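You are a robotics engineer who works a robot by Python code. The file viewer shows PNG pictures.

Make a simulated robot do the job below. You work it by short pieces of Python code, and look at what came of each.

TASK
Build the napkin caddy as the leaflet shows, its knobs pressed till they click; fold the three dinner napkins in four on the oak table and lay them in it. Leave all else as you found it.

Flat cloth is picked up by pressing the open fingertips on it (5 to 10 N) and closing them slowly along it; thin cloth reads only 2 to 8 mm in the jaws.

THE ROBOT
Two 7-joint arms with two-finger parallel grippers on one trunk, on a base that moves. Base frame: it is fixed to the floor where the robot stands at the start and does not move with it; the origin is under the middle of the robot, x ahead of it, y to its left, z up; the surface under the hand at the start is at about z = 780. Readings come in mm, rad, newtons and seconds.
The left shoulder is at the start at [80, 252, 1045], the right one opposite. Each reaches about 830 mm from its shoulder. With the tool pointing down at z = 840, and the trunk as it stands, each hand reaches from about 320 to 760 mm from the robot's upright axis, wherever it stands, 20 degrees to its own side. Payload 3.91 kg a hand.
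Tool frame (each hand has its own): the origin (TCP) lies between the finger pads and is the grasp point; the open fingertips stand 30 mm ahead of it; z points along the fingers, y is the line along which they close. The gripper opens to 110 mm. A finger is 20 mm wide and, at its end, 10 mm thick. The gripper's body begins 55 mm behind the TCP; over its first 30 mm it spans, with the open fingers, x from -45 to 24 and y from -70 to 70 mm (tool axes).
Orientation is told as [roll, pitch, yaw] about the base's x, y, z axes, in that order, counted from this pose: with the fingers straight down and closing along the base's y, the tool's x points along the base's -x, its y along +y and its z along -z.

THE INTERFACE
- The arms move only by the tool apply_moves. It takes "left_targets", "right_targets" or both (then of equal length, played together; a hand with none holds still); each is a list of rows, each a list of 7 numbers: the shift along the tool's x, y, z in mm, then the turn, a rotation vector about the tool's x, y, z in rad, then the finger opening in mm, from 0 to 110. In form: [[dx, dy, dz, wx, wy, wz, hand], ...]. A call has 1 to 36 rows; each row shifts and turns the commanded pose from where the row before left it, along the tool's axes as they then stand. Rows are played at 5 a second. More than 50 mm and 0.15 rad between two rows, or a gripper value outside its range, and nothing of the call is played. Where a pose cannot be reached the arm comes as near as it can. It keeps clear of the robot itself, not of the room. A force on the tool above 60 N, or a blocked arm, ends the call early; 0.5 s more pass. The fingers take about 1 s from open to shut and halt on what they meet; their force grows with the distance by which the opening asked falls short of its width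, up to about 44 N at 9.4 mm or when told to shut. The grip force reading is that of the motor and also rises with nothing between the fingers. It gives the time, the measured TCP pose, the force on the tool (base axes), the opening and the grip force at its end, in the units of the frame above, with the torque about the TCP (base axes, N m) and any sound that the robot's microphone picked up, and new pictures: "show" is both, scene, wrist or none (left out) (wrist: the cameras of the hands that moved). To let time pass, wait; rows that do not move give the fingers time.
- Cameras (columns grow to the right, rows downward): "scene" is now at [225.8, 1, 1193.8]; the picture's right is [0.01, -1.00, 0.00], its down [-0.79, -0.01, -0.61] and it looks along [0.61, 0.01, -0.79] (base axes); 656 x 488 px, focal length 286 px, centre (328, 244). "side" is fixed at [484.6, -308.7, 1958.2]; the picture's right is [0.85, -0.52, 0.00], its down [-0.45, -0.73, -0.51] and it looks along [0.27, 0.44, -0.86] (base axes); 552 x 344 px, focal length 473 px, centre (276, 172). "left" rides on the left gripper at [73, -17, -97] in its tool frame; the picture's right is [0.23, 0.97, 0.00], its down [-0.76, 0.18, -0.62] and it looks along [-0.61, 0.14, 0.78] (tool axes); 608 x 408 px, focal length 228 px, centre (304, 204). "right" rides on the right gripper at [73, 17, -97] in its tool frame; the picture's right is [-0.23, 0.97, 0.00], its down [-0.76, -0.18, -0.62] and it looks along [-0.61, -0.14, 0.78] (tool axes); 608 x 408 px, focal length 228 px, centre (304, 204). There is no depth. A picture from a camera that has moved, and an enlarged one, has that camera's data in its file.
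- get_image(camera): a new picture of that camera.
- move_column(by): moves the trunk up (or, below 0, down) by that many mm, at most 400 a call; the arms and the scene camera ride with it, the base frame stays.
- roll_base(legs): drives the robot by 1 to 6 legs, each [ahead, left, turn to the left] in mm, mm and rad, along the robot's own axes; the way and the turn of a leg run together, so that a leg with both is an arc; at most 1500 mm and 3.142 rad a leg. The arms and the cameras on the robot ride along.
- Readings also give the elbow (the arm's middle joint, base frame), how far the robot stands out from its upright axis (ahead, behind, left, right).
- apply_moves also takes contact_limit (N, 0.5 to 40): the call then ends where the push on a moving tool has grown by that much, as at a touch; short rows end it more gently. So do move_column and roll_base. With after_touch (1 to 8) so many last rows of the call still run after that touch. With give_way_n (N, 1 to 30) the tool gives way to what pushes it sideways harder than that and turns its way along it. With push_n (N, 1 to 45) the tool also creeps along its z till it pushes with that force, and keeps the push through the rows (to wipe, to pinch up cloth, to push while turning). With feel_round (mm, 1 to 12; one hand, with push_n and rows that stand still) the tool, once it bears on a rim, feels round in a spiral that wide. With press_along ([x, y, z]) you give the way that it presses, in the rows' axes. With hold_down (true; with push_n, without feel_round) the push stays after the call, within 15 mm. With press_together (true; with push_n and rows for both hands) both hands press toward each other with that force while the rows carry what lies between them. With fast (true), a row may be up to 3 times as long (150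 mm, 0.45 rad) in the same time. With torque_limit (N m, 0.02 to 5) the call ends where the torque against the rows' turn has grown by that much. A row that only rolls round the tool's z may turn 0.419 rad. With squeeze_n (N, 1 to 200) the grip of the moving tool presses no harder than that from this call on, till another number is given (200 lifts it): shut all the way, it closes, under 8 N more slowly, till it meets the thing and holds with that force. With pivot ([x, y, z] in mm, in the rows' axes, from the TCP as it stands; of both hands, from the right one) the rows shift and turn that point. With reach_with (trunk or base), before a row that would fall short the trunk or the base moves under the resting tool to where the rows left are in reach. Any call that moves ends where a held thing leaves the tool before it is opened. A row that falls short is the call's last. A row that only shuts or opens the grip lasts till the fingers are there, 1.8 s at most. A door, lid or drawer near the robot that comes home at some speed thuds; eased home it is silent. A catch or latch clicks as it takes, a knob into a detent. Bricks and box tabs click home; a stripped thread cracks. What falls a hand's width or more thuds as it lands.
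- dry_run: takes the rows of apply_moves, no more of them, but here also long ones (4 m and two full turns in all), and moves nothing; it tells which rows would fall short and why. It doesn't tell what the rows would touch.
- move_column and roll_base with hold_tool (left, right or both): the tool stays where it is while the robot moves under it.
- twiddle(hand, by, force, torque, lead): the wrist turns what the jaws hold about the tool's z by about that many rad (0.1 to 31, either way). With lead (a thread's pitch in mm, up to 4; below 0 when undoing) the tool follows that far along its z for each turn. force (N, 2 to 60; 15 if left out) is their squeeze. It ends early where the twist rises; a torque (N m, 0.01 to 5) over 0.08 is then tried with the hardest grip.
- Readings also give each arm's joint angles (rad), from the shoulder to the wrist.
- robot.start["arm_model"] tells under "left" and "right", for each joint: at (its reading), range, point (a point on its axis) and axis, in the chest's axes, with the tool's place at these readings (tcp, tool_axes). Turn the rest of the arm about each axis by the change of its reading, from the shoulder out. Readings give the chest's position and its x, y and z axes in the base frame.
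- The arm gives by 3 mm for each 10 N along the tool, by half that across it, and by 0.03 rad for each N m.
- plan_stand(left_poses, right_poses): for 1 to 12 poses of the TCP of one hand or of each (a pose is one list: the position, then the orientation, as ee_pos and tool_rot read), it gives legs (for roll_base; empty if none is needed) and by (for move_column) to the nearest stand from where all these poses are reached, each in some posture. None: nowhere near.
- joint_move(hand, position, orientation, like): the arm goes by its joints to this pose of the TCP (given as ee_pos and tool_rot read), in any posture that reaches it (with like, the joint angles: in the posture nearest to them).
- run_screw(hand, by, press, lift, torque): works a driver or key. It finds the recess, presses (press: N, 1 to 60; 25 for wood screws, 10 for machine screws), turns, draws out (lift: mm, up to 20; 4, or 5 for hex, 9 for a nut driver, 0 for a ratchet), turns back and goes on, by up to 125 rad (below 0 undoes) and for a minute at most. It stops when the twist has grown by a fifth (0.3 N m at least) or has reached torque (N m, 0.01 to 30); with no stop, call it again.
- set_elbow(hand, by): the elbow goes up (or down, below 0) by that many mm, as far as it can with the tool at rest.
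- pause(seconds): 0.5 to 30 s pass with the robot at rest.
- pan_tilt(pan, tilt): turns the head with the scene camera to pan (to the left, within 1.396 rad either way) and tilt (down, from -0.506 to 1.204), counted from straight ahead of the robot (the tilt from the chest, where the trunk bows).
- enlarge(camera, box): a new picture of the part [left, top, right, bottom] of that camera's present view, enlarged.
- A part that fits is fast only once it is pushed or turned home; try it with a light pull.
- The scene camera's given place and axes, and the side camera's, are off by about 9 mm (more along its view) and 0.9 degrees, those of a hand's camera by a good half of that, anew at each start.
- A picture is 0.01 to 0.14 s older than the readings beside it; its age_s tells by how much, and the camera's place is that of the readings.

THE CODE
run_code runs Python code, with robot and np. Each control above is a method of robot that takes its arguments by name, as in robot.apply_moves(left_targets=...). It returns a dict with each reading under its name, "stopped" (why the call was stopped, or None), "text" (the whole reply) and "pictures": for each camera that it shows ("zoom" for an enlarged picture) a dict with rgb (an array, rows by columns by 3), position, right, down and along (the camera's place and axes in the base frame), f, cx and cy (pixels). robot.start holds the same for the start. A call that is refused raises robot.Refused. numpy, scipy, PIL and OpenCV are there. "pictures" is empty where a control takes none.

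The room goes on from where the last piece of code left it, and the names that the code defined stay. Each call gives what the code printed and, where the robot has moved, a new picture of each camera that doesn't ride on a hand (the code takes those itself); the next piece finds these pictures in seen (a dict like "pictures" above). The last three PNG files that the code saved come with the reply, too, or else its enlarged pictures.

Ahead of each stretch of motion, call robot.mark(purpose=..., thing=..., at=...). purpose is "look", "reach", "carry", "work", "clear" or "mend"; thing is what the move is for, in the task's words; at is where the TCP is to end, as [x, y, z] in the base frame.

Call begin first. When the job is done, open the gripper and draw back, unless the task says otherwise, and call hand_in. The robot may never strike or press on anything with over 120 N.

Request:
begin()

```text
The code runs in /workdir/runs/start0.
t: 0.0
left_ee_pos: [427.0, 216.1, 986.4]
left_tool_rot: [-0.005, -0.009, -0.002]
left_contact_force: [0.0, 0.0, 0.0]
left_ft_torque: [0.0, 0.0, 0.0]
left_grip_width: 110.2
left_gripper_force: 0.1
left_joint angles: [2.133, 0.836, -1.11, 2.1, -1.353, 1.953, -1.841]
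left_elbow: [322.9, 481.0, 1054.1]
right_ee_pos: [408.9, -137.2, 1012.4]
right_tool_rot: [0.0, 0.007, 0.004]
right_contact_force: [0.0, 0.0, 0.0]
right_ft_torque: [0.0, 0.0, 0.0]
right_grip_width: 110.2
right_gripper_force: 0.2
right_joint angles: [2.166, 0.574, -1.066, 2.053, -1.297, 2.012, -1.6]
right_elbow: [373.0, -410.9, 1064.1]
trunk travel left (down, up): [-307.0, 208.0]
robot x, y, heading: [3.0, -1.1, -0.002]
stands out: [480.0, 320.0, 550.0, 480.0]
chest position: [63.1, -0.1, 1055.7]
chest axes: [[0.8361, 0.0, -0.5485], [0.0, 1.0, 0.0], [0.5485, 0.0, 0.8361]]
head pan, tilt: [0.01, 0.918]
at 0 s; pictures: scene, side
```

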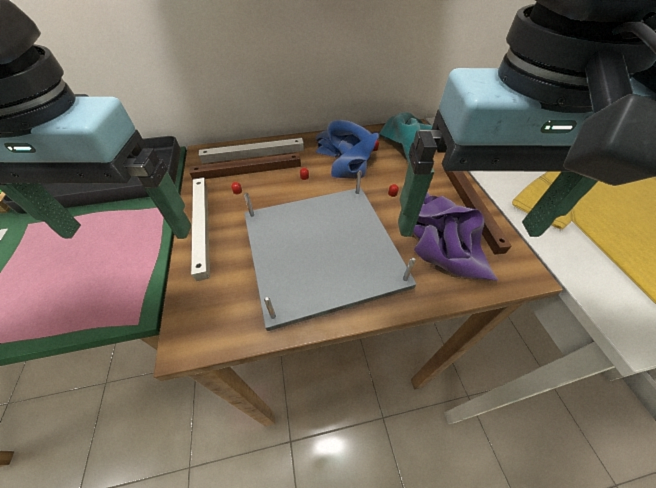

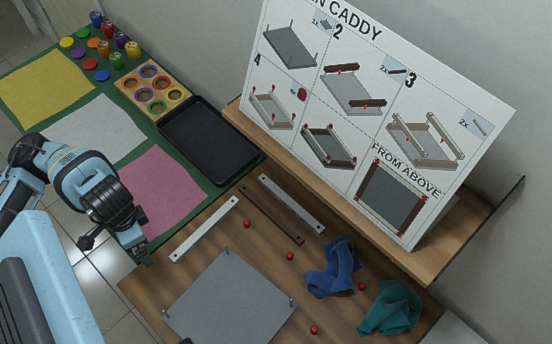

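```python
print(robot.start.keys())
r=robot.enlarge(camera="side", box=[230,0,530,260])
print(r.keys())
print({k:(v if k!='rgb' else v.shape) for k,v in r['pictures']['zoom'].items()})
r=robot.enlarge(camera="side", box=[240,0,400,150])
r=robot.enlarge(camera="side", box=[340,90,510,260])
print(robot.start['arm_model'])
```

```text
dict_keys(['stopped', 'text', 't', 'left_ee_pos', 'left_tool_rot', 'left_contact_force', 'left_ft_torque', 'left_grip_width', 'left_gripper_force', 'left_joint angles', 'left_elbow', 'right_ee_pos', 'right_tool_rot', 'right_contact_force', 'right_ft_torque', 'right_grip_width', 'right_gripper_force', 'right_joint angles', 'right_elbow', 'trunk travel left (down, up)', 'robot x, y, heading', 'stands out', 'chest position', 'chest axes', 'head pan, tilt', 'pictures', 'arm_model'])
dict_keys(['stopped', 'text', '1.32 times; it has an f, cx and cy of its own', 'pictures'])
{'position': array([ 484.6, -308.7, 1958.2]), 'right': array([ 0.852 , -0.5236,  0.    ]), 'down': array([-0.4494, -0.7313, -0.5132]), 'along': array([ 0.2687,  0.4372, -0.8583]), 'f': 625.2, 'cx': 186.8, 'cy': 227.6, 'age_s': 0.023, 'rgb': (344, 552, 3)}
{'left': {'at': [2.13209, 0.83654, -1.10985, 2.09946, -1.35333, 1.95233, -1.84185], 'range': [[-1.15192, 2.96706], [-0.40143, 2.56563], [-2.56563, 2.56563], [0.03491, 2.51327], [-2.86234, 2.86234], [-2.00713, 2.00713], [-3.00197, 3.00197]], 'point': [[20.0, 182.0, 0.0], [20.0, 252.0, 0.0], [76.6, 326.1, 35.6], [218.6, 481.1, 140.6], [237.7, 403.5, 205.2], [236.8, 217.0, 299.4], [267.4, 216.7, 253.7]], 'axis': [[0.0, -1.0, 0.0], [-0.5322, 0.0, 0.8466], [-0.5672, -0.7424, -0.3566], [0.7562, -0.298, -0.5825], [0.0044, 0.8926, -0.4509], [0.802, 0.2662, 0.5348], [-0.556, 0.0055, 0.8311]], 'slides': [False, False, False, False, False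, False, False], 'tcp': [342.5, 216.0, 141.5], 'tool_axes': [[-0.8312, 0.0016, -0.556], [0.0043, 1.0, -0.0037], [0.556, -0.0055, -0.8311]]}, 'right': {'at': [2.16595, 0.57404, -1.06709, 2.05163, -1.29661, 2.01289, -1.60029], 'range': [[-1.15192, 2.96706], [-0.40143, 2.56563], [-2.56563, 2.56563], [0.03491, 2.51327], [-2.86234, 2.86234], [-2.00713, 2.00713], [-3.00197, 3.00197]], 'point': [[20.0, -182.0, 0.0], [20.0, -252.0, 0.0], [89.4, -306.2, 47.0], [255.1, -410.7, 176.6], [254.4, -326.1, 235.1], [210.1, -137.4, 313.0], [239.9, -137.4, 266.8]], 'axis': [[0.0, -1.0, 0.0], [0.5606, 0.0, -0.8281], [0.6953, -0.5431, 0.4707], [-0.708, -0.4052, 0.5783], [-0.2123, 0.9032, 0.373], [-0.84, 0.0263, -0.5419], [0.5421, 0.0008, -0.8403]], 'slides': [False, False, False, False, False, False, False], 'tcp': [313.1, -137.3, 153.3], 'tool_axes': [[-0.8403, -0.0031, -0.5421], [-0.0031, 1.0, -0.001], [0.5421, 0.0008, -0.8403]]}}
at 0 s; pictures: 002_zoom.png, 003_zoom.png, 004_zoom.png
```

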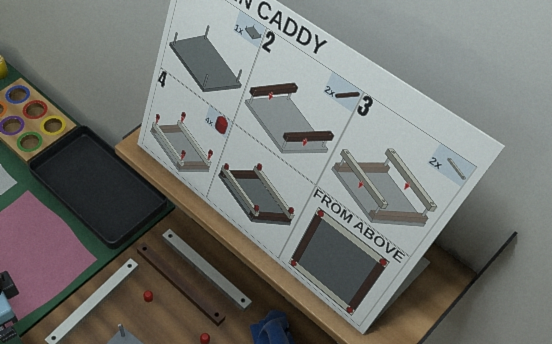

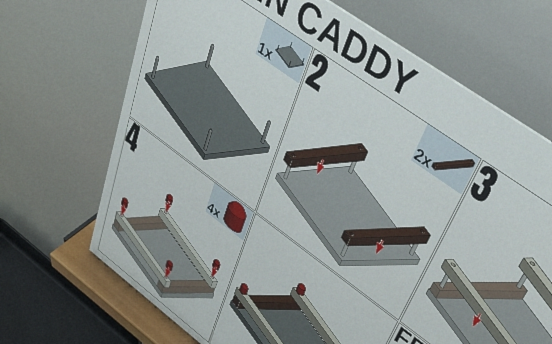

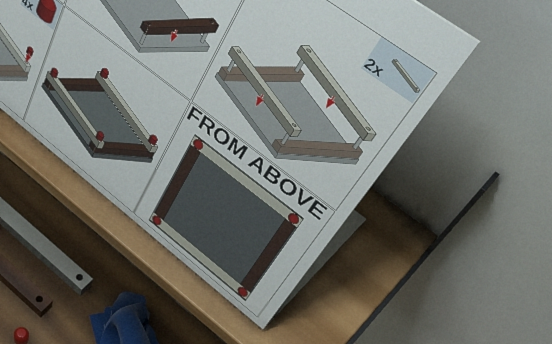

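```python
import numpy as np, cv2
from PIL import Image
from scipy.spatial.transform import Rotation as Rot
np.set_printoptions(precision=3, suppress=True, linewidth=160)
S0=robot.start['pictures']
print({c:{k:(v if k!='rgb' else v.shape) for k,v in S0[c].items()} for c in S0})
def ray(p,u,v):
    d=np.array(p['along'])+np.array(p['right'])*(u-p['cx'])/p['f']+np.array(p['down'])*(v-p['cy'])/p['f']
    return np.array(p['position'],float), d/np.linalg.norm(d)
def onz(p,u,v,z):
    o,d=ray(p,u,v); return o+d*(z-o[2])/d[2]
def proj(p,X):
    X=np.array(X,float)-p['position']; w=X@p['along']
    return np.stack([p['cx']+p['f']*(X@p['right'])/w, p['cy']+p['f']*(X@p['down'])/w],-1)
def tri(obs):
    A=np.zeros((3,3));b=np.zeros(3)
    for p,u,v in obs:
        o,d=ray(p,u,v);M=np.eye(3)-np.outer(d,d);A+=M;b+=M@o
    X=np.linalg.solve(A,b)
    return X,[np.linalg.norm(np.cross(X-ray(p,u,v)[0],ray(p,u,v)[1])) for p,u,v in obs]
def save(p,name,s=1):
    im=Image.fromarray(p['rgb'] if isinstance(p,dict) else p)
    if s!=1: im=im.resize((int(im.width*s),int(im.height*s)),Image.BICUBIC)
    im.save(name)
def zoom(cam,box):
    return robot.enlarge(camera=cam,box=box)['pictures']['zoom']
zA=zoom('scene',[170,110,350,244]); zB=zoom('scene',[230,160,450,340]); zC=zoom('side',[150,160,440,344])
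save(zA,'a.png',1.5);save(zB,'b.png',1.5);save(zC,'c.png',2)
```

```text
{'scene': {'position': array([ 225.8,    1. , 1193.8]), 'right': array([ 0.011, -1.   ,  0.   ]), 'down': array([-0.795, -0.009, -0.607]), 'along': array([ 0.607,  0.007, -0.795]), 'f': 285.5, 'cx': 328.0, 'cy': 244.0, 'age_s': 0.029, 'rgb': (488, 656, 3)}, 'right': {'position': array([ 335.9, -121.5, 1109.6]), 'right': array([ 0.225,  0.974, -0.001]), 'down': array([ 0.767, -0.176,  0.617]), 'along': array([ 0.601, -0.14 , -0.787]), 'f': 227.9, 'cx': 304.0, 'cy': 204.0, 'age_s': 0.049, 'rgb': (408, 608, 3)}, 'left': {'position': array([ 354.1,  199.8, 1083.7]), 'right': array([-0.225,  0.974, -0.007]), 'down': array([0.756, 0.179, 0.629]), 'along': array([ 0.615,  0.136, -0.777]), 'f': 227.9, 'cx': 304.0, 'cy': 204.0, 'age_s': 0.04, 'rgb': (408, 608, 3)}, 'side': {'position': array([ 484.6, -308.7, 1958.2]), 'right': array([ 0.852, -0.524,  0.   ]), 'down': array([-0.449, -0.731, -0.513]), 'along': array([ 0.269,  0.437, -0.858]), 'f': 472.6, 'cx': 276.0, 'cy': 172.0, 'age_s': 0.023, 'rgb': (344, 552, 3)}}
at 0 s; pictures: a.png, b.png, c.png
```

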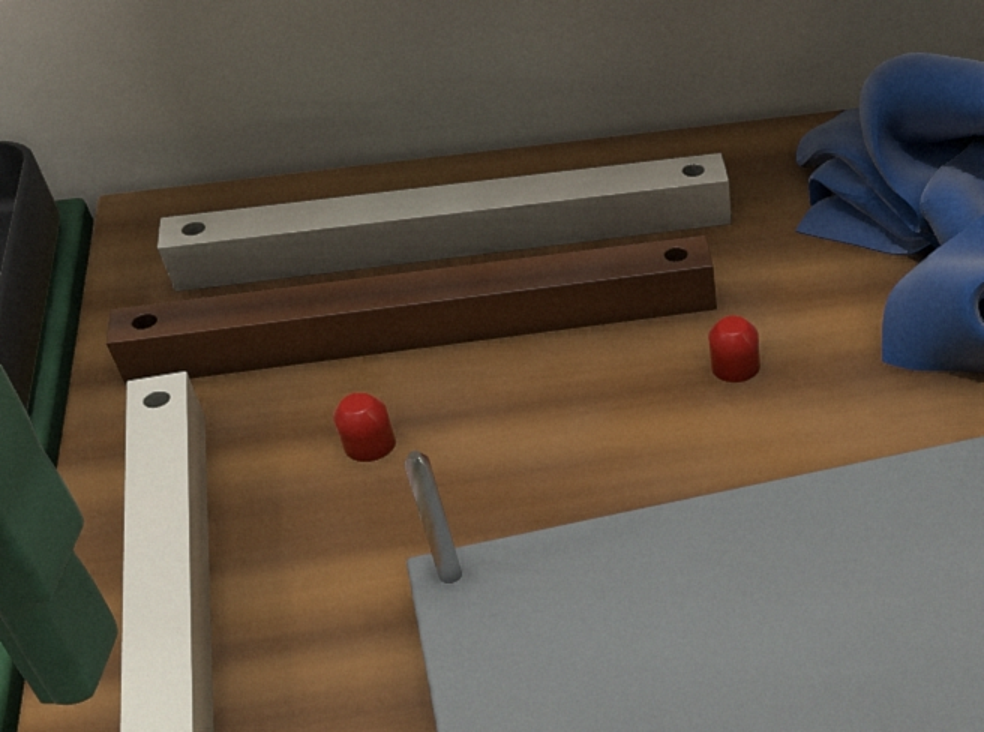

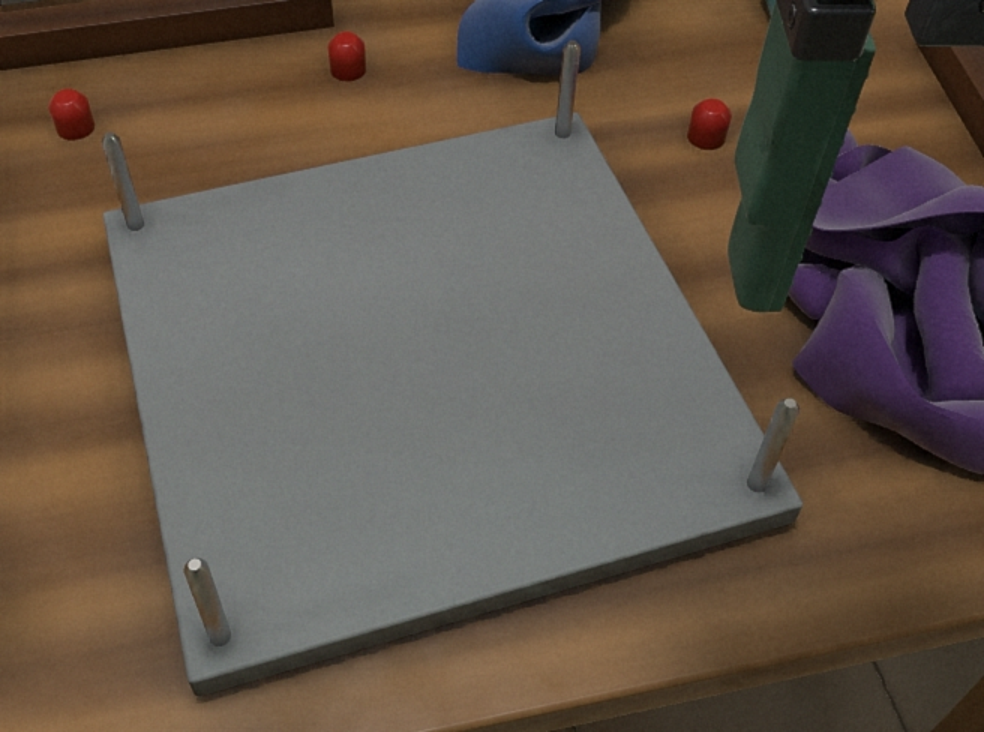

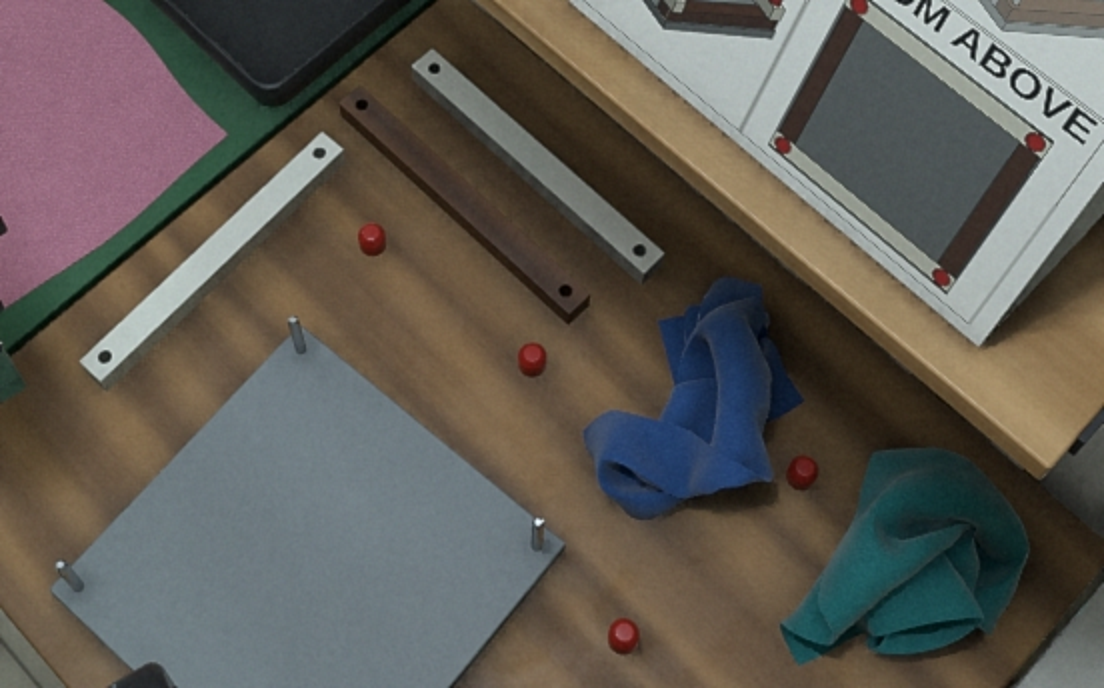

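```python
def topdown(p,z,x0=250,x1=950,y0=-550,y1=450,s=1.0):
    xs=np.arange(x1,x0,-1/s); ys=np.arange(y1,y0,-1/s)
    X,Y=np.meshgrid(xs,ys,indexing='ij')
    uv=proj(p,np.stack([X,Y,np.full_like(X,z)],-1)).astype(np.float32)
    im=cv2.remap(p['rgb'],uv[...,0]-0.5,uv[...,1]-0.5,cv2.INTER_CUBIC)
    im=np.ascontiguousarray(im)
    for x in range(int(np.ceil(x0/50)*50),int(x1),50):
        r=int((x1-x)*s)
        if x%100==0: cv2.putText(im,str(x),(2,r-2),0,0.4,(255,255,0),1)
        for y in range(int(np.ceil(y0/50)*50),int(y1),50):
            cv2.circle(im,(int((y1-y)*s),r),1,(255,255,0),-1)
    for y in range(int(np.ceil(y0/100)*100),int(y1),100):
        cv2.putText(im,str(y),(int((y1-y)*s)-10,12),0,0.4,(255,255,0),1)
    return im
save(topdown(S0['scene'],780),'a.png')
save(S0['left'],'b.png',1.6); save(S0['right'],'c.png',1.6)
```

```text
at 0 s; pictures: a.png, b.png, c.png
```

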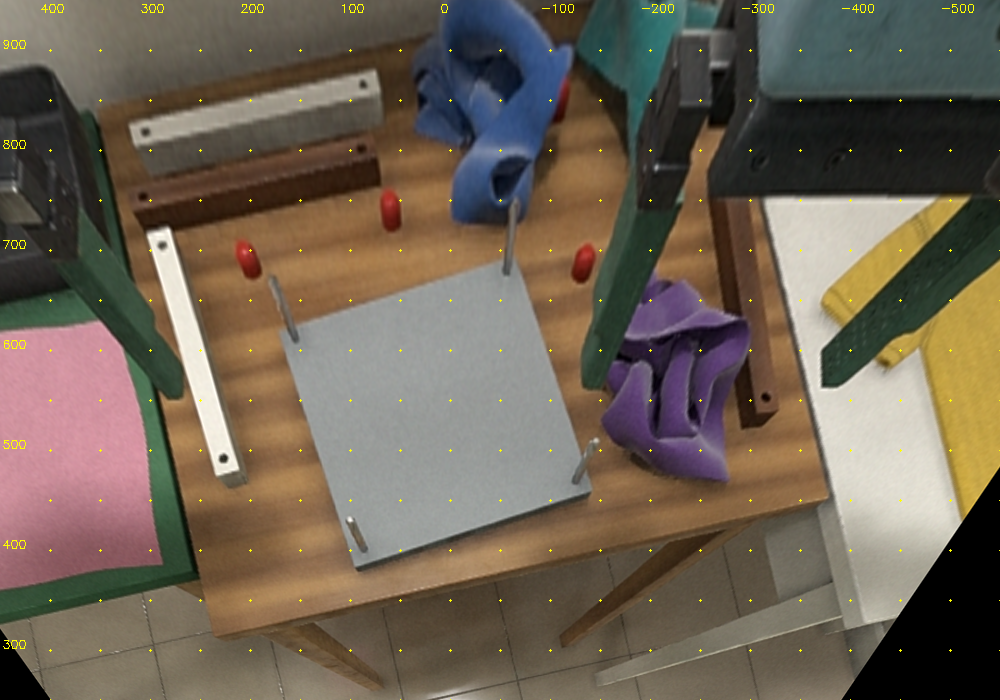

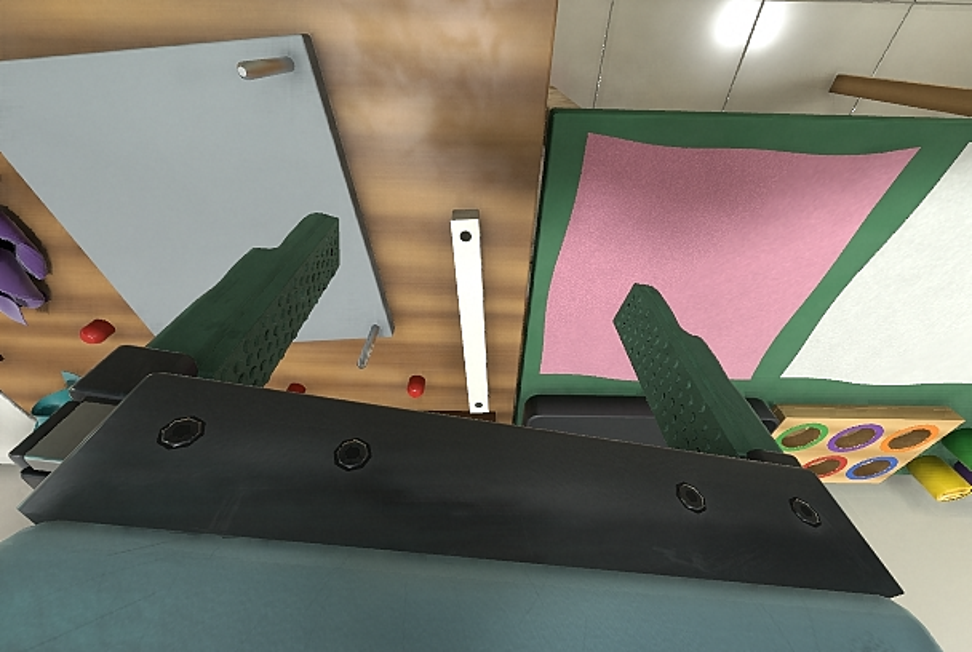

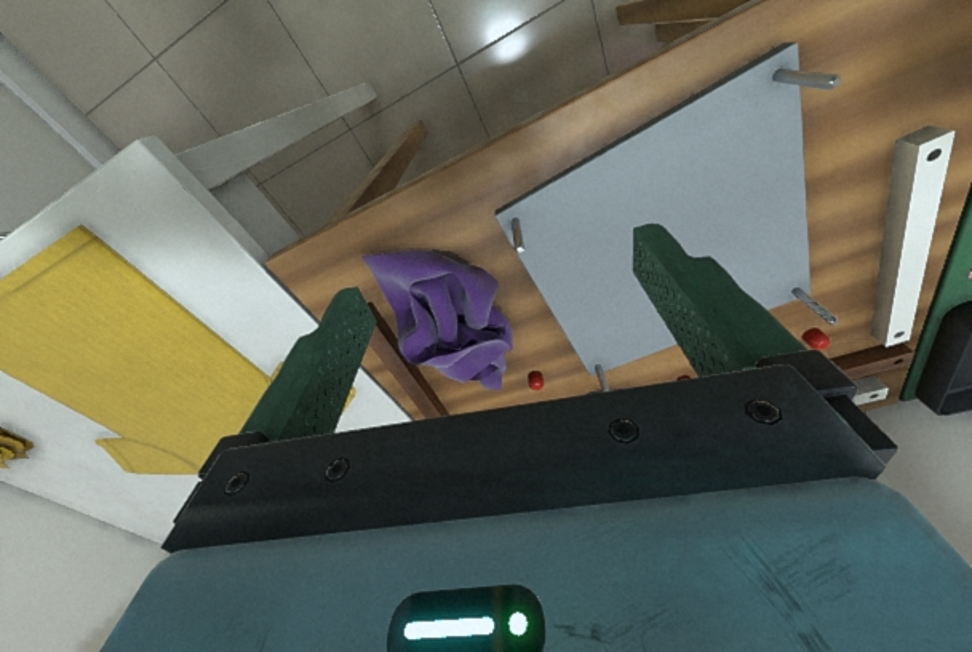

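```python
# first keep sharp tiles of the present views
Z={}
for nm,cam,box in [('s1','scene',[180,125,320,229]),('s2','scene',[290,105,430,209]),('s3','scene',[240,230,380,334]),('s4','scene',[385,170,525,290]),
                   ('d1','side',[160,180,300,270]),('d2','side',[230,165,370,255]),('d3','side',[150,250,300,344]),('d4','side',[280,225,450,344]),
                   ('l1','left',[130,5,330,165]),('l2','left',[30,170,330,290]),('r1','right',[440,10,608,130]),('r2','right',[460,150,608,265]),('r3','right',[215,115,395,260])]:
    Z[nm]=zoom(cam,box)
robot.mark(purpose="look",thing="leaflet",at=[427,216,986])
r=robot.pan_tilt(pan=0.2,tilt=0.3)
print(r['text'])
P_up=r['pictures']['scene']
save(P_up,'a.png',1.5)
```

```text
t: 1.4
left_ee_pos: [427.0, 216.1, 986.4]
left_tool_rot: [-0.005, -0.009, -0.002]
left_contact_force: [0.0, -0.1, 0.0]
left_ft_torque: [0.01, 0.0, 0.0]
left_grip_width: 110.2
left_gripper_force: 0.1
left_joint angles: [2.133, 0.836, -1.11, 2.1, -1.353, 1.953, -1.841]
left_elbow: [322.9, 481.0, 1054.1]
right_ee_pos: [408.9, -137.2, 1012.4]
right_tool_rot: [0.0, 0.007, 0.004]
right_contact_force: [0.2, 0.1, 0.3]
right_ft_torque: [-0.01, 0.02, 0.0]
right_grip_width: 110.2
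right_gripper_force: 0.1
right_joint angles: [2.166, 0.574, -1.066, 2.051, -1.297, 2.012, -1.6]
right_elbow: [373.0, -410.9, 1064.1]
trunk travel left (down, up): [-307.0, 208.0]
robot x, y, heading: [3.0, -1.1, -0.002]
stands out: [480.0, 320.0, 550.0, 480.0]
chest position: [63.1, -0.1, 1055.7]
chest axes: [[0.8361, 0.0, -0.5485], [0.0, 1.0, 0.0], [0.5485, 0.0, 0.8361]]
head pan, tilt: [0.202, 0.298]
at 1 s; pictures: scene, side, a.png
```

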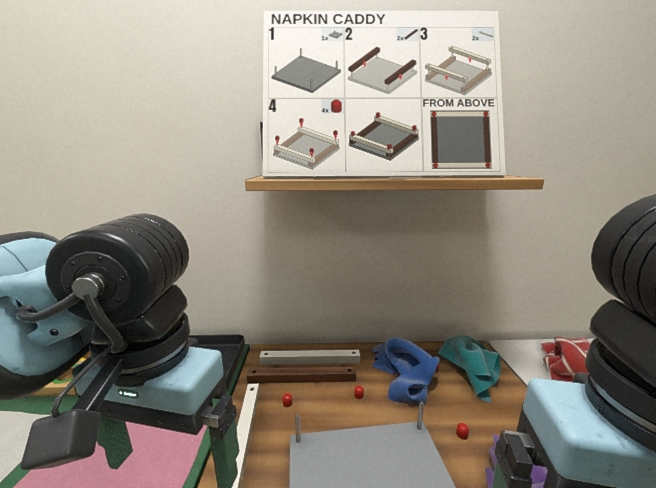

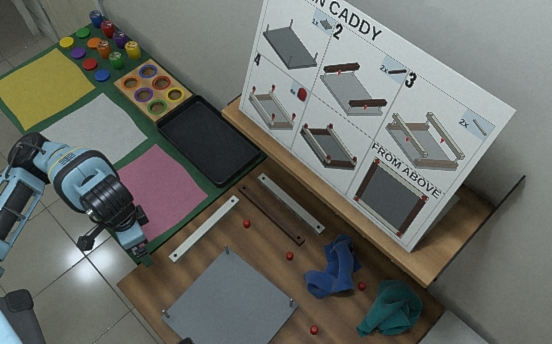

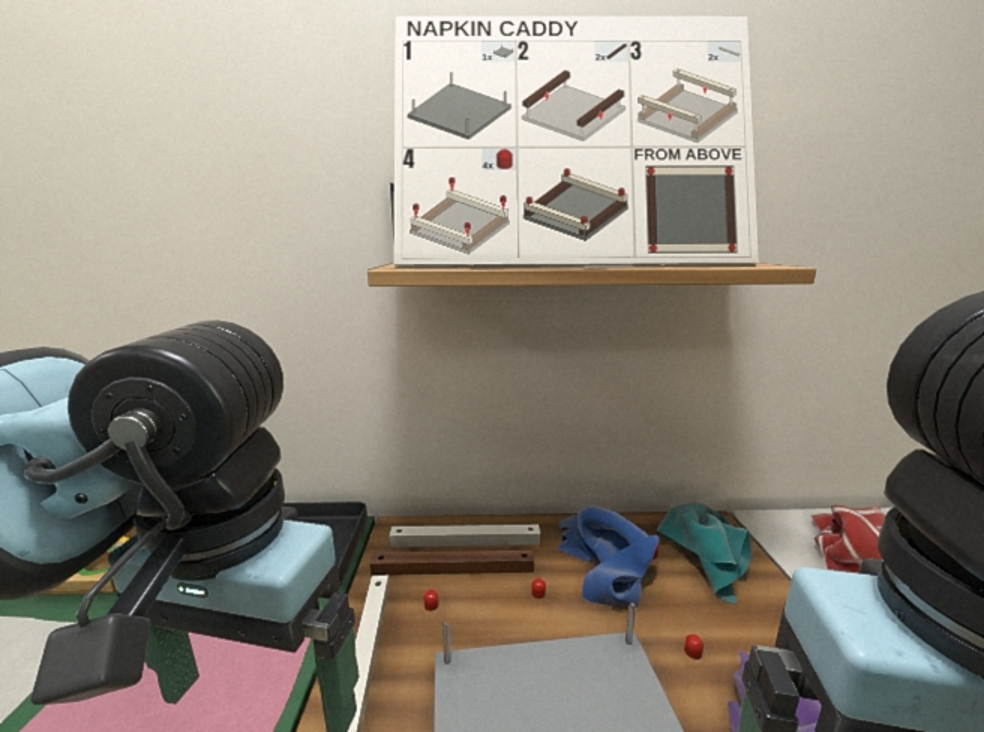

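```python
print({k:v for k,v in P_up.items() if k!='rgb'})
zl=zoom('scene',[258,5,510,185]); save(zl,'a.png',1.7)
Z['u1']=zoom('scene',[235,340,385,452]); Z['u2']=zoom('scene',[365,325,515,437]); 
save(Z['u1'],'b.png',1.5); save(Z['u2'],'c.png',1.5)
print(tri([(P_up,245.5,180),(S0['side'],222,107)]))
print(tri([(P_up,544,179.5),(S0['side'],425,284)]))
```

```text
{'position': array([ 247. ,   21.3, 1254. ]), 'right': array([ 0.201, -0.98 ,  0.   ]), 'down': array([-0.289, -0.059, -0.956]), 'along': array([ 0.936,  0.192, -0.295]), 'f': 285.5, 'cx': 328.0, 'cy': 244.0, 'age_s': 0.044}
(array([ 704.476,  257.041, 1214.415]), [np.float64(1.2572532784717956), np.float64(1.2572532784716801)])
(array([ 809.036, -236.6  , 1216.547]), [np.float64(3.0085812449255207), np.float64(3.008581244925603)])
at 1 s; pictures: a.png, b.png, c.png
```

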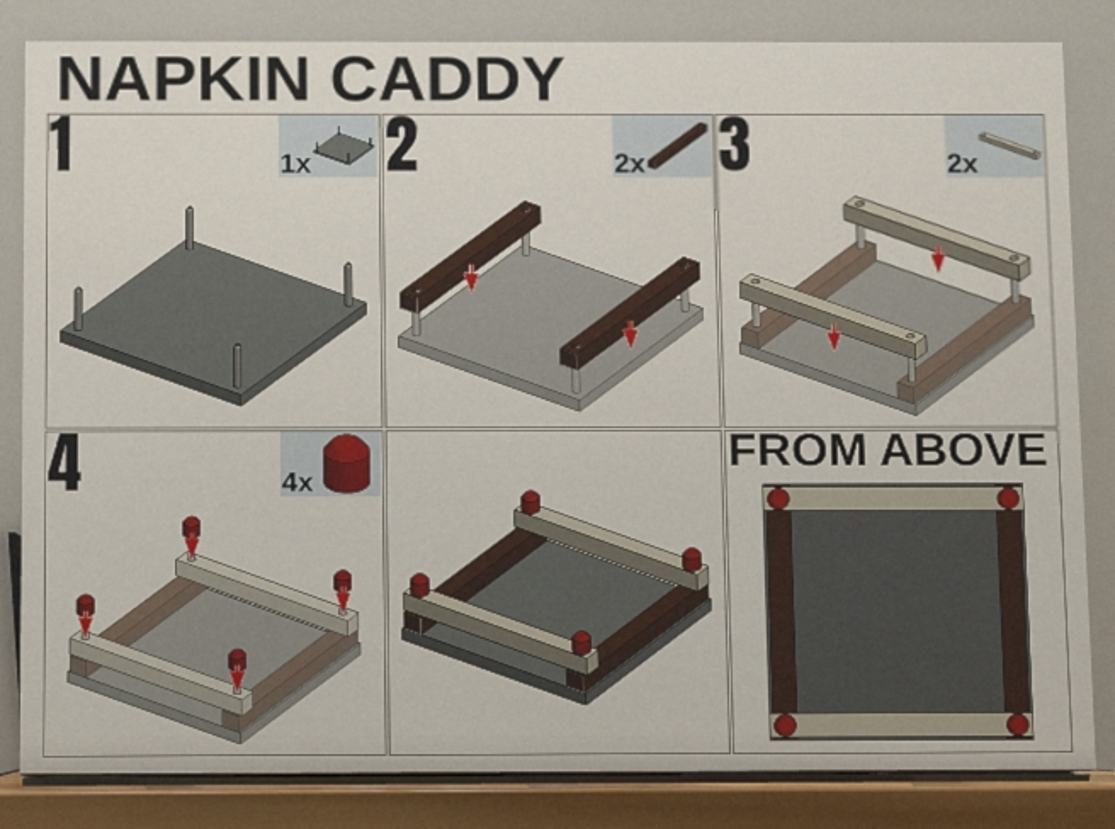

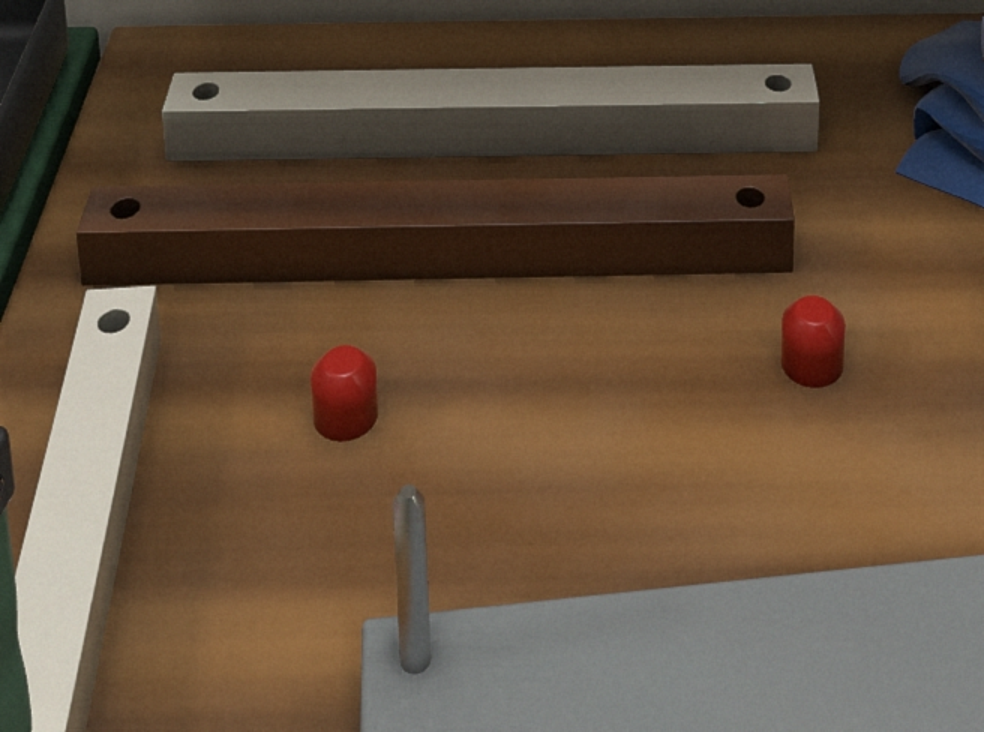

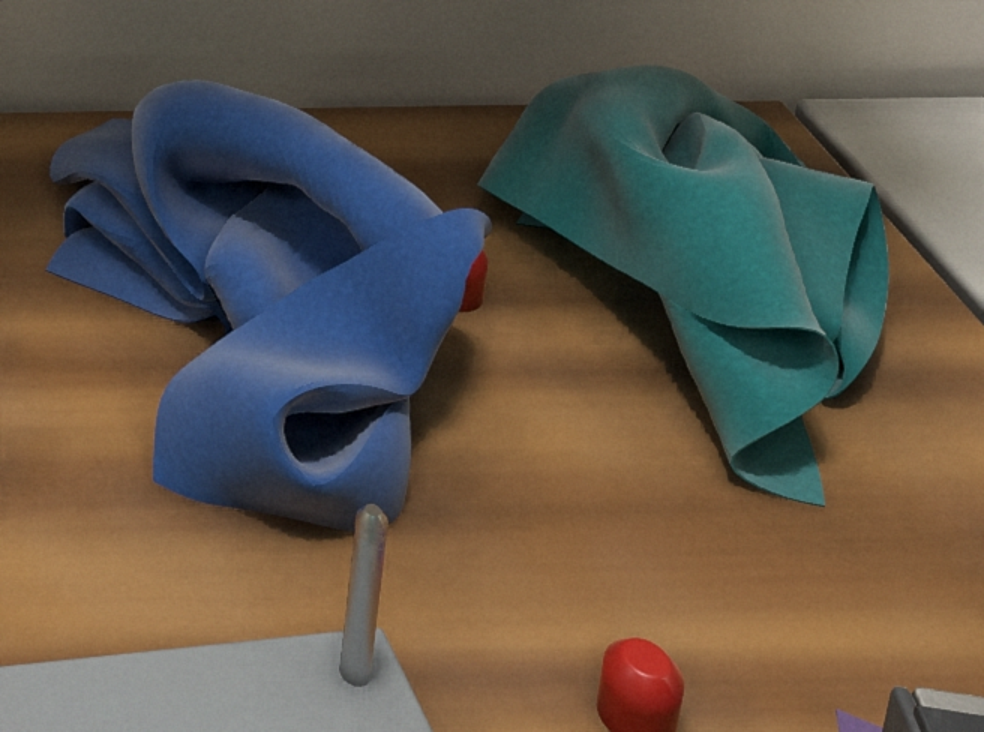

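```python
def mosaic(names,s=1,cols=2):
    ims=[Z[n]['rgb'] if isinstance(n,str) else n['rgb'] for n in names]
    H=max(i.shape[0] for i in ims);W=max(i.shape[1] for i in ims)
    rows=(len(ims)+cols-1)//cols
    M=np.zeros((H*rows,W*cols,3),np.uint8)
    for k,i in enumerate(ims): M[(k//cols)*H:(k//cols)*H+i.shape[0],(k%cols)*W:(k%cols)*W+i.shape[1]]=i
    print(H,W)
    return M
save(mosaic(['s1','s2','s3','s4']),'a.png'); save(mosaic(['d1','d2','d3','d4']),'b.png'); save(mosaic(['l1','l2','r1','r2','r3']),'c.png')
```

```text
488 656
344 552
408 608
at 1 s; pictures: a.png, b.png, c.png
```

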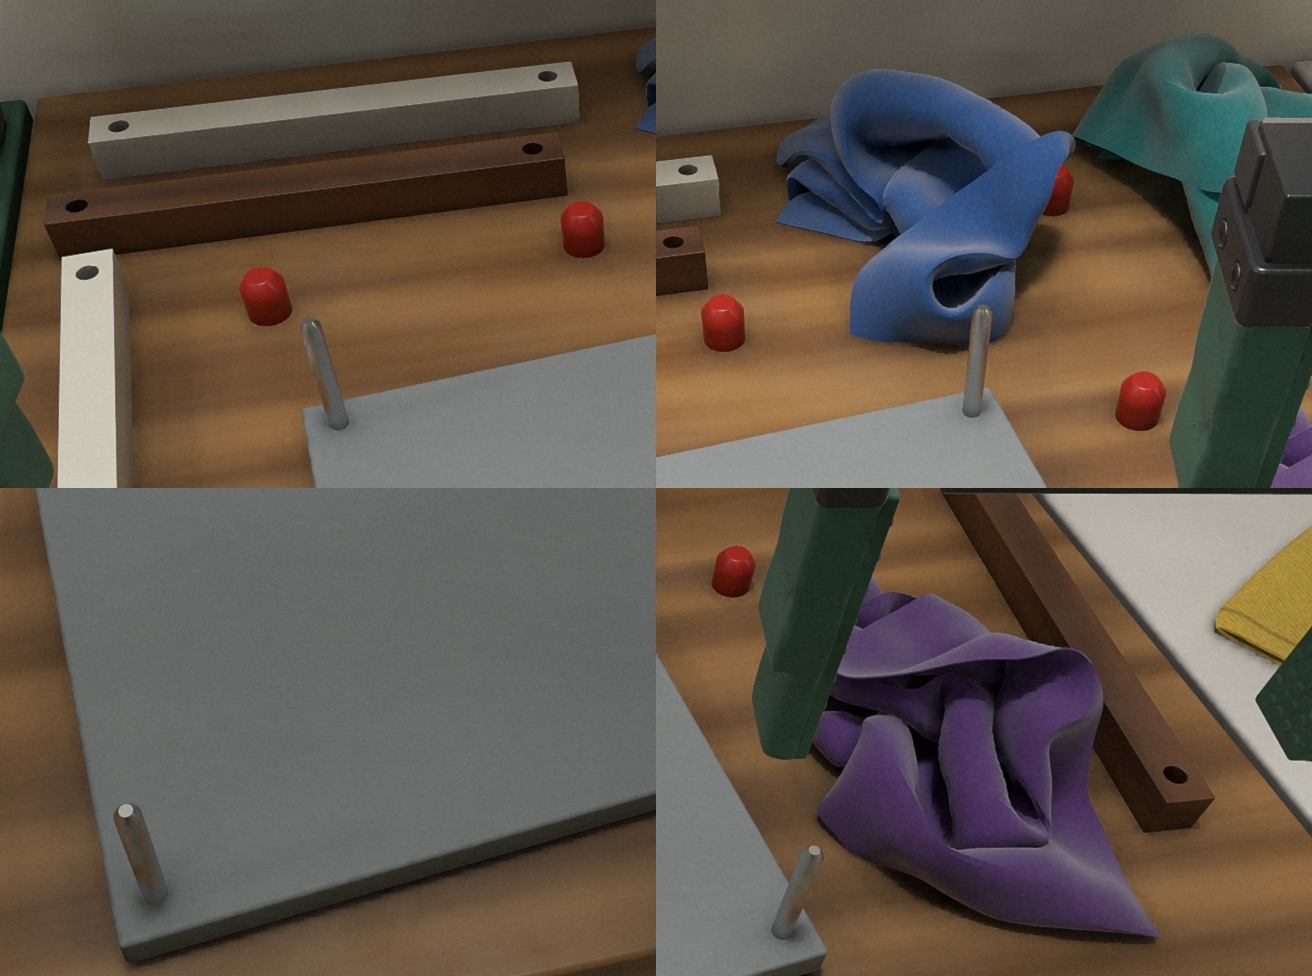

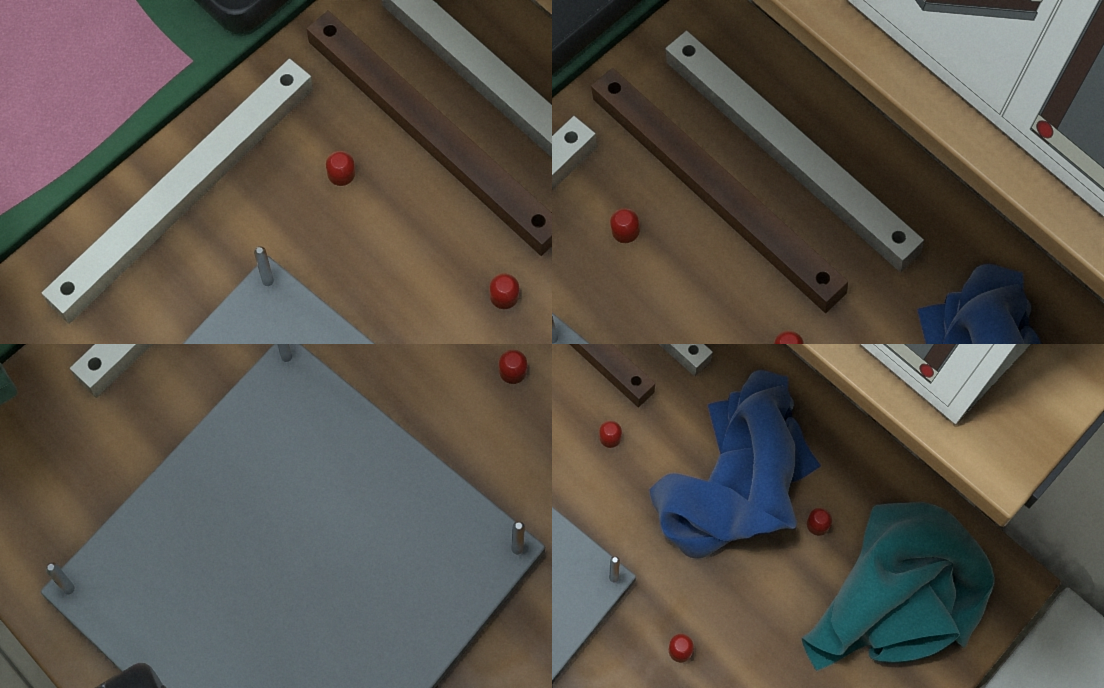

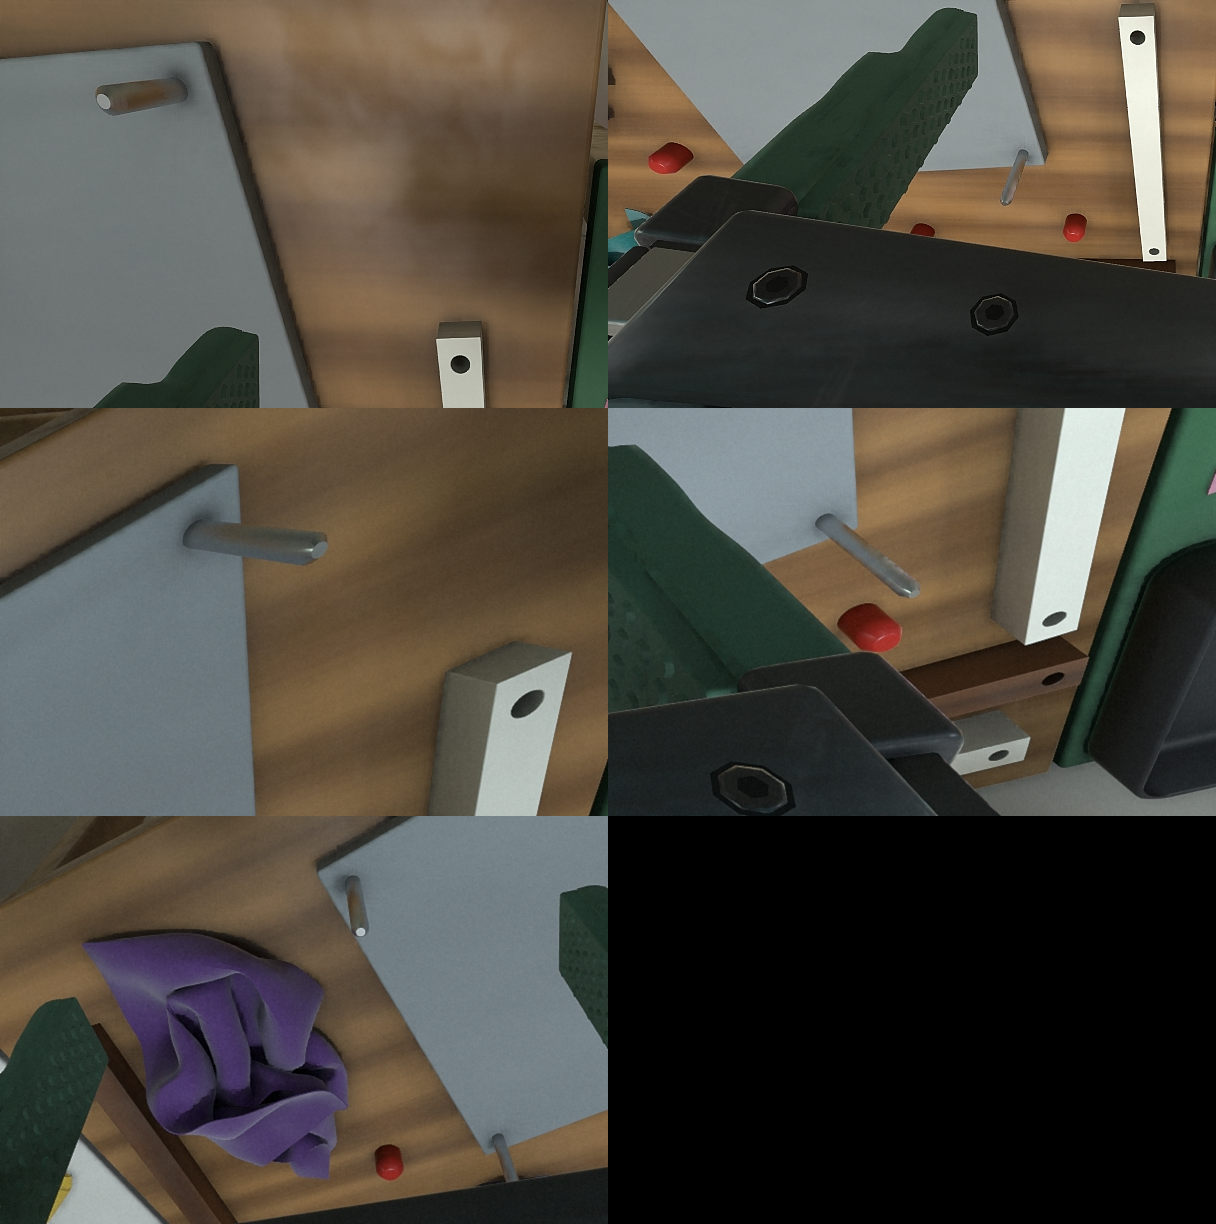

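```python
from scipy.optimize import least_squares
OBS=[]
def add(cam,p,d,sc=1.0,sig=1.0):
    for n,(u,v) in d.items(): OBS.append((cam,p,n,(u+0.5)/sc,(v+0.5)/sc,sig))
add('scene',Z['s1'],dict(W2l=(118.5,126),W2r=(547.5,76),B1l=(76.5,206),B1r=(532.5,149),W1f=(87,272.5),PFL=(310,321.5),K1=(260,276),K2=(582,208),CFL=(304,410)))
add('scene',Z['s2'],dict(W2r=(32,170),B1r=(17.5,242),PFR=(328,308),K2=(67,301),K3=(488,379),CFR=(333,389)))
add('scene',Z['s3'],dict(PNL=(126,322.5),CNL=(121,460)))
add('scene',Z['s4'],dict(PNR=(158.5,362.5),B2n=(519.5,287),K3=(79,65),CNR=(170,465)))
add('side',Z['d1'],dict(W1n=(67.5,288.5),W1f=(286.5,80),B1l=(329.5,31),B1r=(538.5,220.5),PFL=(260,250),K1=(340,160),K2=(505,283)))
add('side',Z['d2'],dict(W2l=(136.5,51),W2r=(346.5,237),B1l=(62.5,88),B1r=(271,278),W1f=(19,137.5)))
add('side',Z['d3'],dict(PNL=(51,223.5),PFR=(518.5,181.5),W1n=(94,20),CNL=(42,248),CFR=(544,204)))
add('side',Z['d4'],dict(K3=(129,298),K4=(269,172),PFR=(63.5,215)))
add('left',Z['l1'],dict(PNL=(104,101.5),W1n=(460,364.5)))
add('left',Z['l2'],dict(W1n=(529.5,37.5),W1f=(546,251.5),PFL=(397,202),CFL=(433,164)))
add('right',Z['r1'],dict(PNL=(319.5,141.5),W1n=(527.5,295.5)))
add('right',Z['r2'],dict(PFL=(306,184),W1f=(446.5,210.5),B1l=(445,271),W2l=(390.5,347)))
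add('right',Z['r3'],dict(PNR=(360.5,116),CNR=(317,55),CFR=(489,339)))
add('scene',Z['u1'],dict(W2l=(205,91),W2r=(778,83),B1l=(125,208),B1r=(750,197),W1f=(113.5,321),PFL=(409,490),K1=(344,357),K2=(813,306),CFL=(363,621)),1.5)
add('scene',Z['u2'],dict(PFR=(372,510),CFR=(379,630),K3=(637,650)),1.5)
CAMS=['scene','side','left','right']
CAL={c:np.zeros(7) for c in CAMS}
def corr(p,cam,c=None):
    c=CAL[cam] if c is None else c
    R=np.stack([p['right'],p['down'],p['along']],1); U,_,Vt=np.linalg.svd(R); R=U@Vt
    q=dict(p); q['position']=np.array(p['position'])+R@c[:3]; R2=R@Rot.from_rotvec(c[3:6]).as_matrix()
    q['right'],q['down'],q['along']=R2[:,0],R2[:,1],R2[:,2]; q['f']=p['f']*(1+c[6]); return q
def bundle(OBS,groups=(),fixed={},verbose=True,fs=0.003):
    names=sorted({o[2] for o in OBS})
    X0=[]
    for n in names:
        ob=[(corr(o[1],o[0]),o[3],o[4]) for o in OBS if o[2]==n]
        if len({o[0] for o in OBS if o[2]==n})>1: X0.append(tri(ob)[0])
        else: X0.append(onz(*ob[0],800))
    x0=np.r_[np.concatenate([CAL[c] for c in CAMS]),np.ravel(X0)]
    def res(x):
        C={c:x[7*i:7*i+7] for i,c in enumerate(CAMS)}; X=dict(zip(names,x[28:].reshape(-1,3)))
        r=[]
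        for cam,p,n,u,v,s in OBS:
            r+=list((proj(corr(p,cam,C[cam]),X[n])-[u,v])/s)
        for c in CAMS:
            k=1 if c in('scene','side') else 0.55
            r+=list(C[c][:3]/(np.array([5,5,8])*k))+list(C[c][3:6]/(0.01*k))+[C[c][6]/fs]
        for g in groups:
            zz=np.array([X[n][2] for n in g]); r+=list((zz-zz.mean())/0.2)
        for n,(P,s) in fixed.items(): r+=list(np.nan_to_num((X[n]-P)/s))
        return np.array(r)
    so=least_squares(res,x0,x_scale='jac',loss='soft_l1',f_scale=1.5)
    x=so.x; C={c:x[7*i:7*i+7] for i,c in enumerate(CAMS)}; X=dict(zip(names,x[28:].reshape(-1,3)))
    r=res(x)[:2*len(OBS)].reshape(-1,2)
    if verbose:
        print('rms',np.sqrt((r**2).mean()))
        for o,e in zip(OBS,r):
            if np.abs(e).max()>2: print(o[0],o[2],e)
        for c in C: print(c,C[c][:3],C[c][3:]*1000)
        for n in X: print(n,X[n].round(1))
    return C,X
G=[['PFL','PFR','PNL','PNR'],['CFL','CFR','CNL','CNR'],['W1n','W1f','W2l','W2r','B1l','B1r','B2n'],['K1','K2','K3','K4']]
C,X=bundle(OBS,G)
for a,b in [('PFL','PFR'),('PNL','PNR'),('PFL','PNL'),('PFR','PNR'),('W1n','W1f'),('W2l','W2r'),('B1l','B1r'),('CFL','CFR'),('CFL','CNL'),('PFL','PNR'),('PFR','PNL')]: print(a,b,np.linalg.norm(X[a]-X[b]).round(1))
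```

```text
rms 0.5533265327730117
left CFL [ 2.31  -0.691]
right CFR [-2.672 -0.207]
scene [ 0.353 -0.493  4.09 ] [12.128  6.177  4.553  1.817]
side [ 0.265 -0.856 -1.541] [-2.336 -6.601 19.739 -0.246]
left [-2.05  -1.368  6.402] [ 5.485  4.384 -7.143  0.168]
right [ 1.489  0.033 -4.215] [-0.931  1.639  6.519  0.555]
B1l [734.2 284.9 804.9]
B1r [779.6  78.8 804.9]
B2n [ 539.6 -300.7  804.9]
CFL [609.8 159.2 799.5]
CFR [681.  -66.5 799.4]
CNL [383.7  88.  799.4]
CNR [ 455.1 -137.7  799.4]
K1 [687.9 191.7 804. ]
K2 [735.8  53.1 804. ]
K3 [ 683.  -133.2  804. ]
K4 [ 844.  -110.8  804. ]
PFL [602.4 143.2 853.9]
PFR [666.2 -58.3 854. ]
PNL [401.2  79.9 854. ]
PNR [ 465.1 -122.   854. ]
W1f [687.5 266.9 804.9]
W1n [484.9 209.9 804.9]
W2l [796.2 282.3 804.9]
W2r [840.9  76.  804.9]
PFL PFR 211.4
PNL PNR 211.7
PFL PNL 210.9
PFR PNR 210.9
W1n W1f 210.5
W2l W2r 211.0
B1l B1r 211.1
CFL CFR 236.6
CFL CNL 236.9
PFL PNR 298.6
PFR PNL 298.8
at 1 s; pictures: none, as the robot has not moved
```

```python
CAL.update(C); X0=dict(X)
def Q(n):
    cam={'s':'scene','u':'scene','d':'side','l':'left','r':'right'}[n[0]]
    return corr(Z[n],cam)
def height(p,top,bot,ztop):
    T=onz(p,*top,ztop); o,d=ray(p,*bot)
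    t=((T[:2]-o[:2])@d[:2])/(d[:2]@d[:2]); return T,(o+t*d)
p=Q('u1')
for t,b in [((78,232),(82,283)),((794,219),(793,271)),((163,111),(166,159)),((819,102),(818,150))]:
    print(height(p,np.array(t)/1.5,np.array(b)/1.5,804.9))
print('bar width',onz(p,78/1.5,232/1.5,804.9)-onz(p,91/1.5,187/1.5,804.9), onz(p,86/1.5,290/1.5,804.9)-onz(p,155/1.5,287/1.5,804.9))
print('bar len',np.linalg.norm(onz(p,78/1.5,232/1.5,804.9)-onz(p,794/1.5,219/1.5,804.9)))
print('hole',np.linalg.norm(onz(p,97/1.5,321/1.5,804.9)-onz(p,130/1.5,321/1.5,804.9)))
print('knob',np.linalg.norm(onz(p,312/1.5,400/1.5,793)-onz(p,377/1.5,400/1.5,793)))
print('post',np.linalg.norm(onz(p,395/1.5,520/1.5,845)-onz(p,425/1.5,520/1.5,845)))
print('plate',height(Q('s3'),(121,460),(128,476),799.4))
sc=corr(S0['scene'],'scene'); up=corr(P_up,'scene')
for zt in (785,):
    print([onz(sc,*uv,zt).round(0) for uv in [(154,376),(563,291),(187,147)]], onz(Q('u2'),783/1.5,101/1.5,zt), onz(Q('u1'),113/1.5,28/1.5,zt))
print(tri([(up,245.5,180),(corr(S0['side'],'side'),222,107)]),tri([(up,544,179.5),(corr(S0['side'],'side'),425,284)]))
```

```text
(array([720.842, 295.469, 804.9  ]), array([720.665, 295.773, 784.412]))
(array([772.161,  63.075, 804.9  ]), array([772.176,  62.879, 783.803]))
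(array([783.046, 293.172, 804.9  ]), array([782.89 , 293.478, 784.253]))
(array([833.344,  60.136, 804.9  ]), array([833.359,  59.9  , 784.116]))
bar width [-20.63   -5.458   0.   ] [-5.393 21.054  0.   ]
bar len 237.99315902474171
hole 10.30249838570406
knob 19.77189804598441
post 7.5207770066602535
plate (array([383.742,  88.238, 799.4  ]), array([383.738,  88.245, 786.564]))
[array([323., 230., 785.]), array([ 453., -375.,  785.]), array([846., 347., 785.])] [ 985.287 -261.676  785.   ] [850.391 346.386 785.   ]
(array([ 700.447,  251.504, 1221.811]), [np.float64(1.382551456362871), np.float64(1.38255145636298)]) (array([ 797.661, -235.231, 1220.861]), [np.float64(0.8021167023238189), np.float64(0.8021167023236012)])
at 1 s; pictures: none, as the robot has not moved
```

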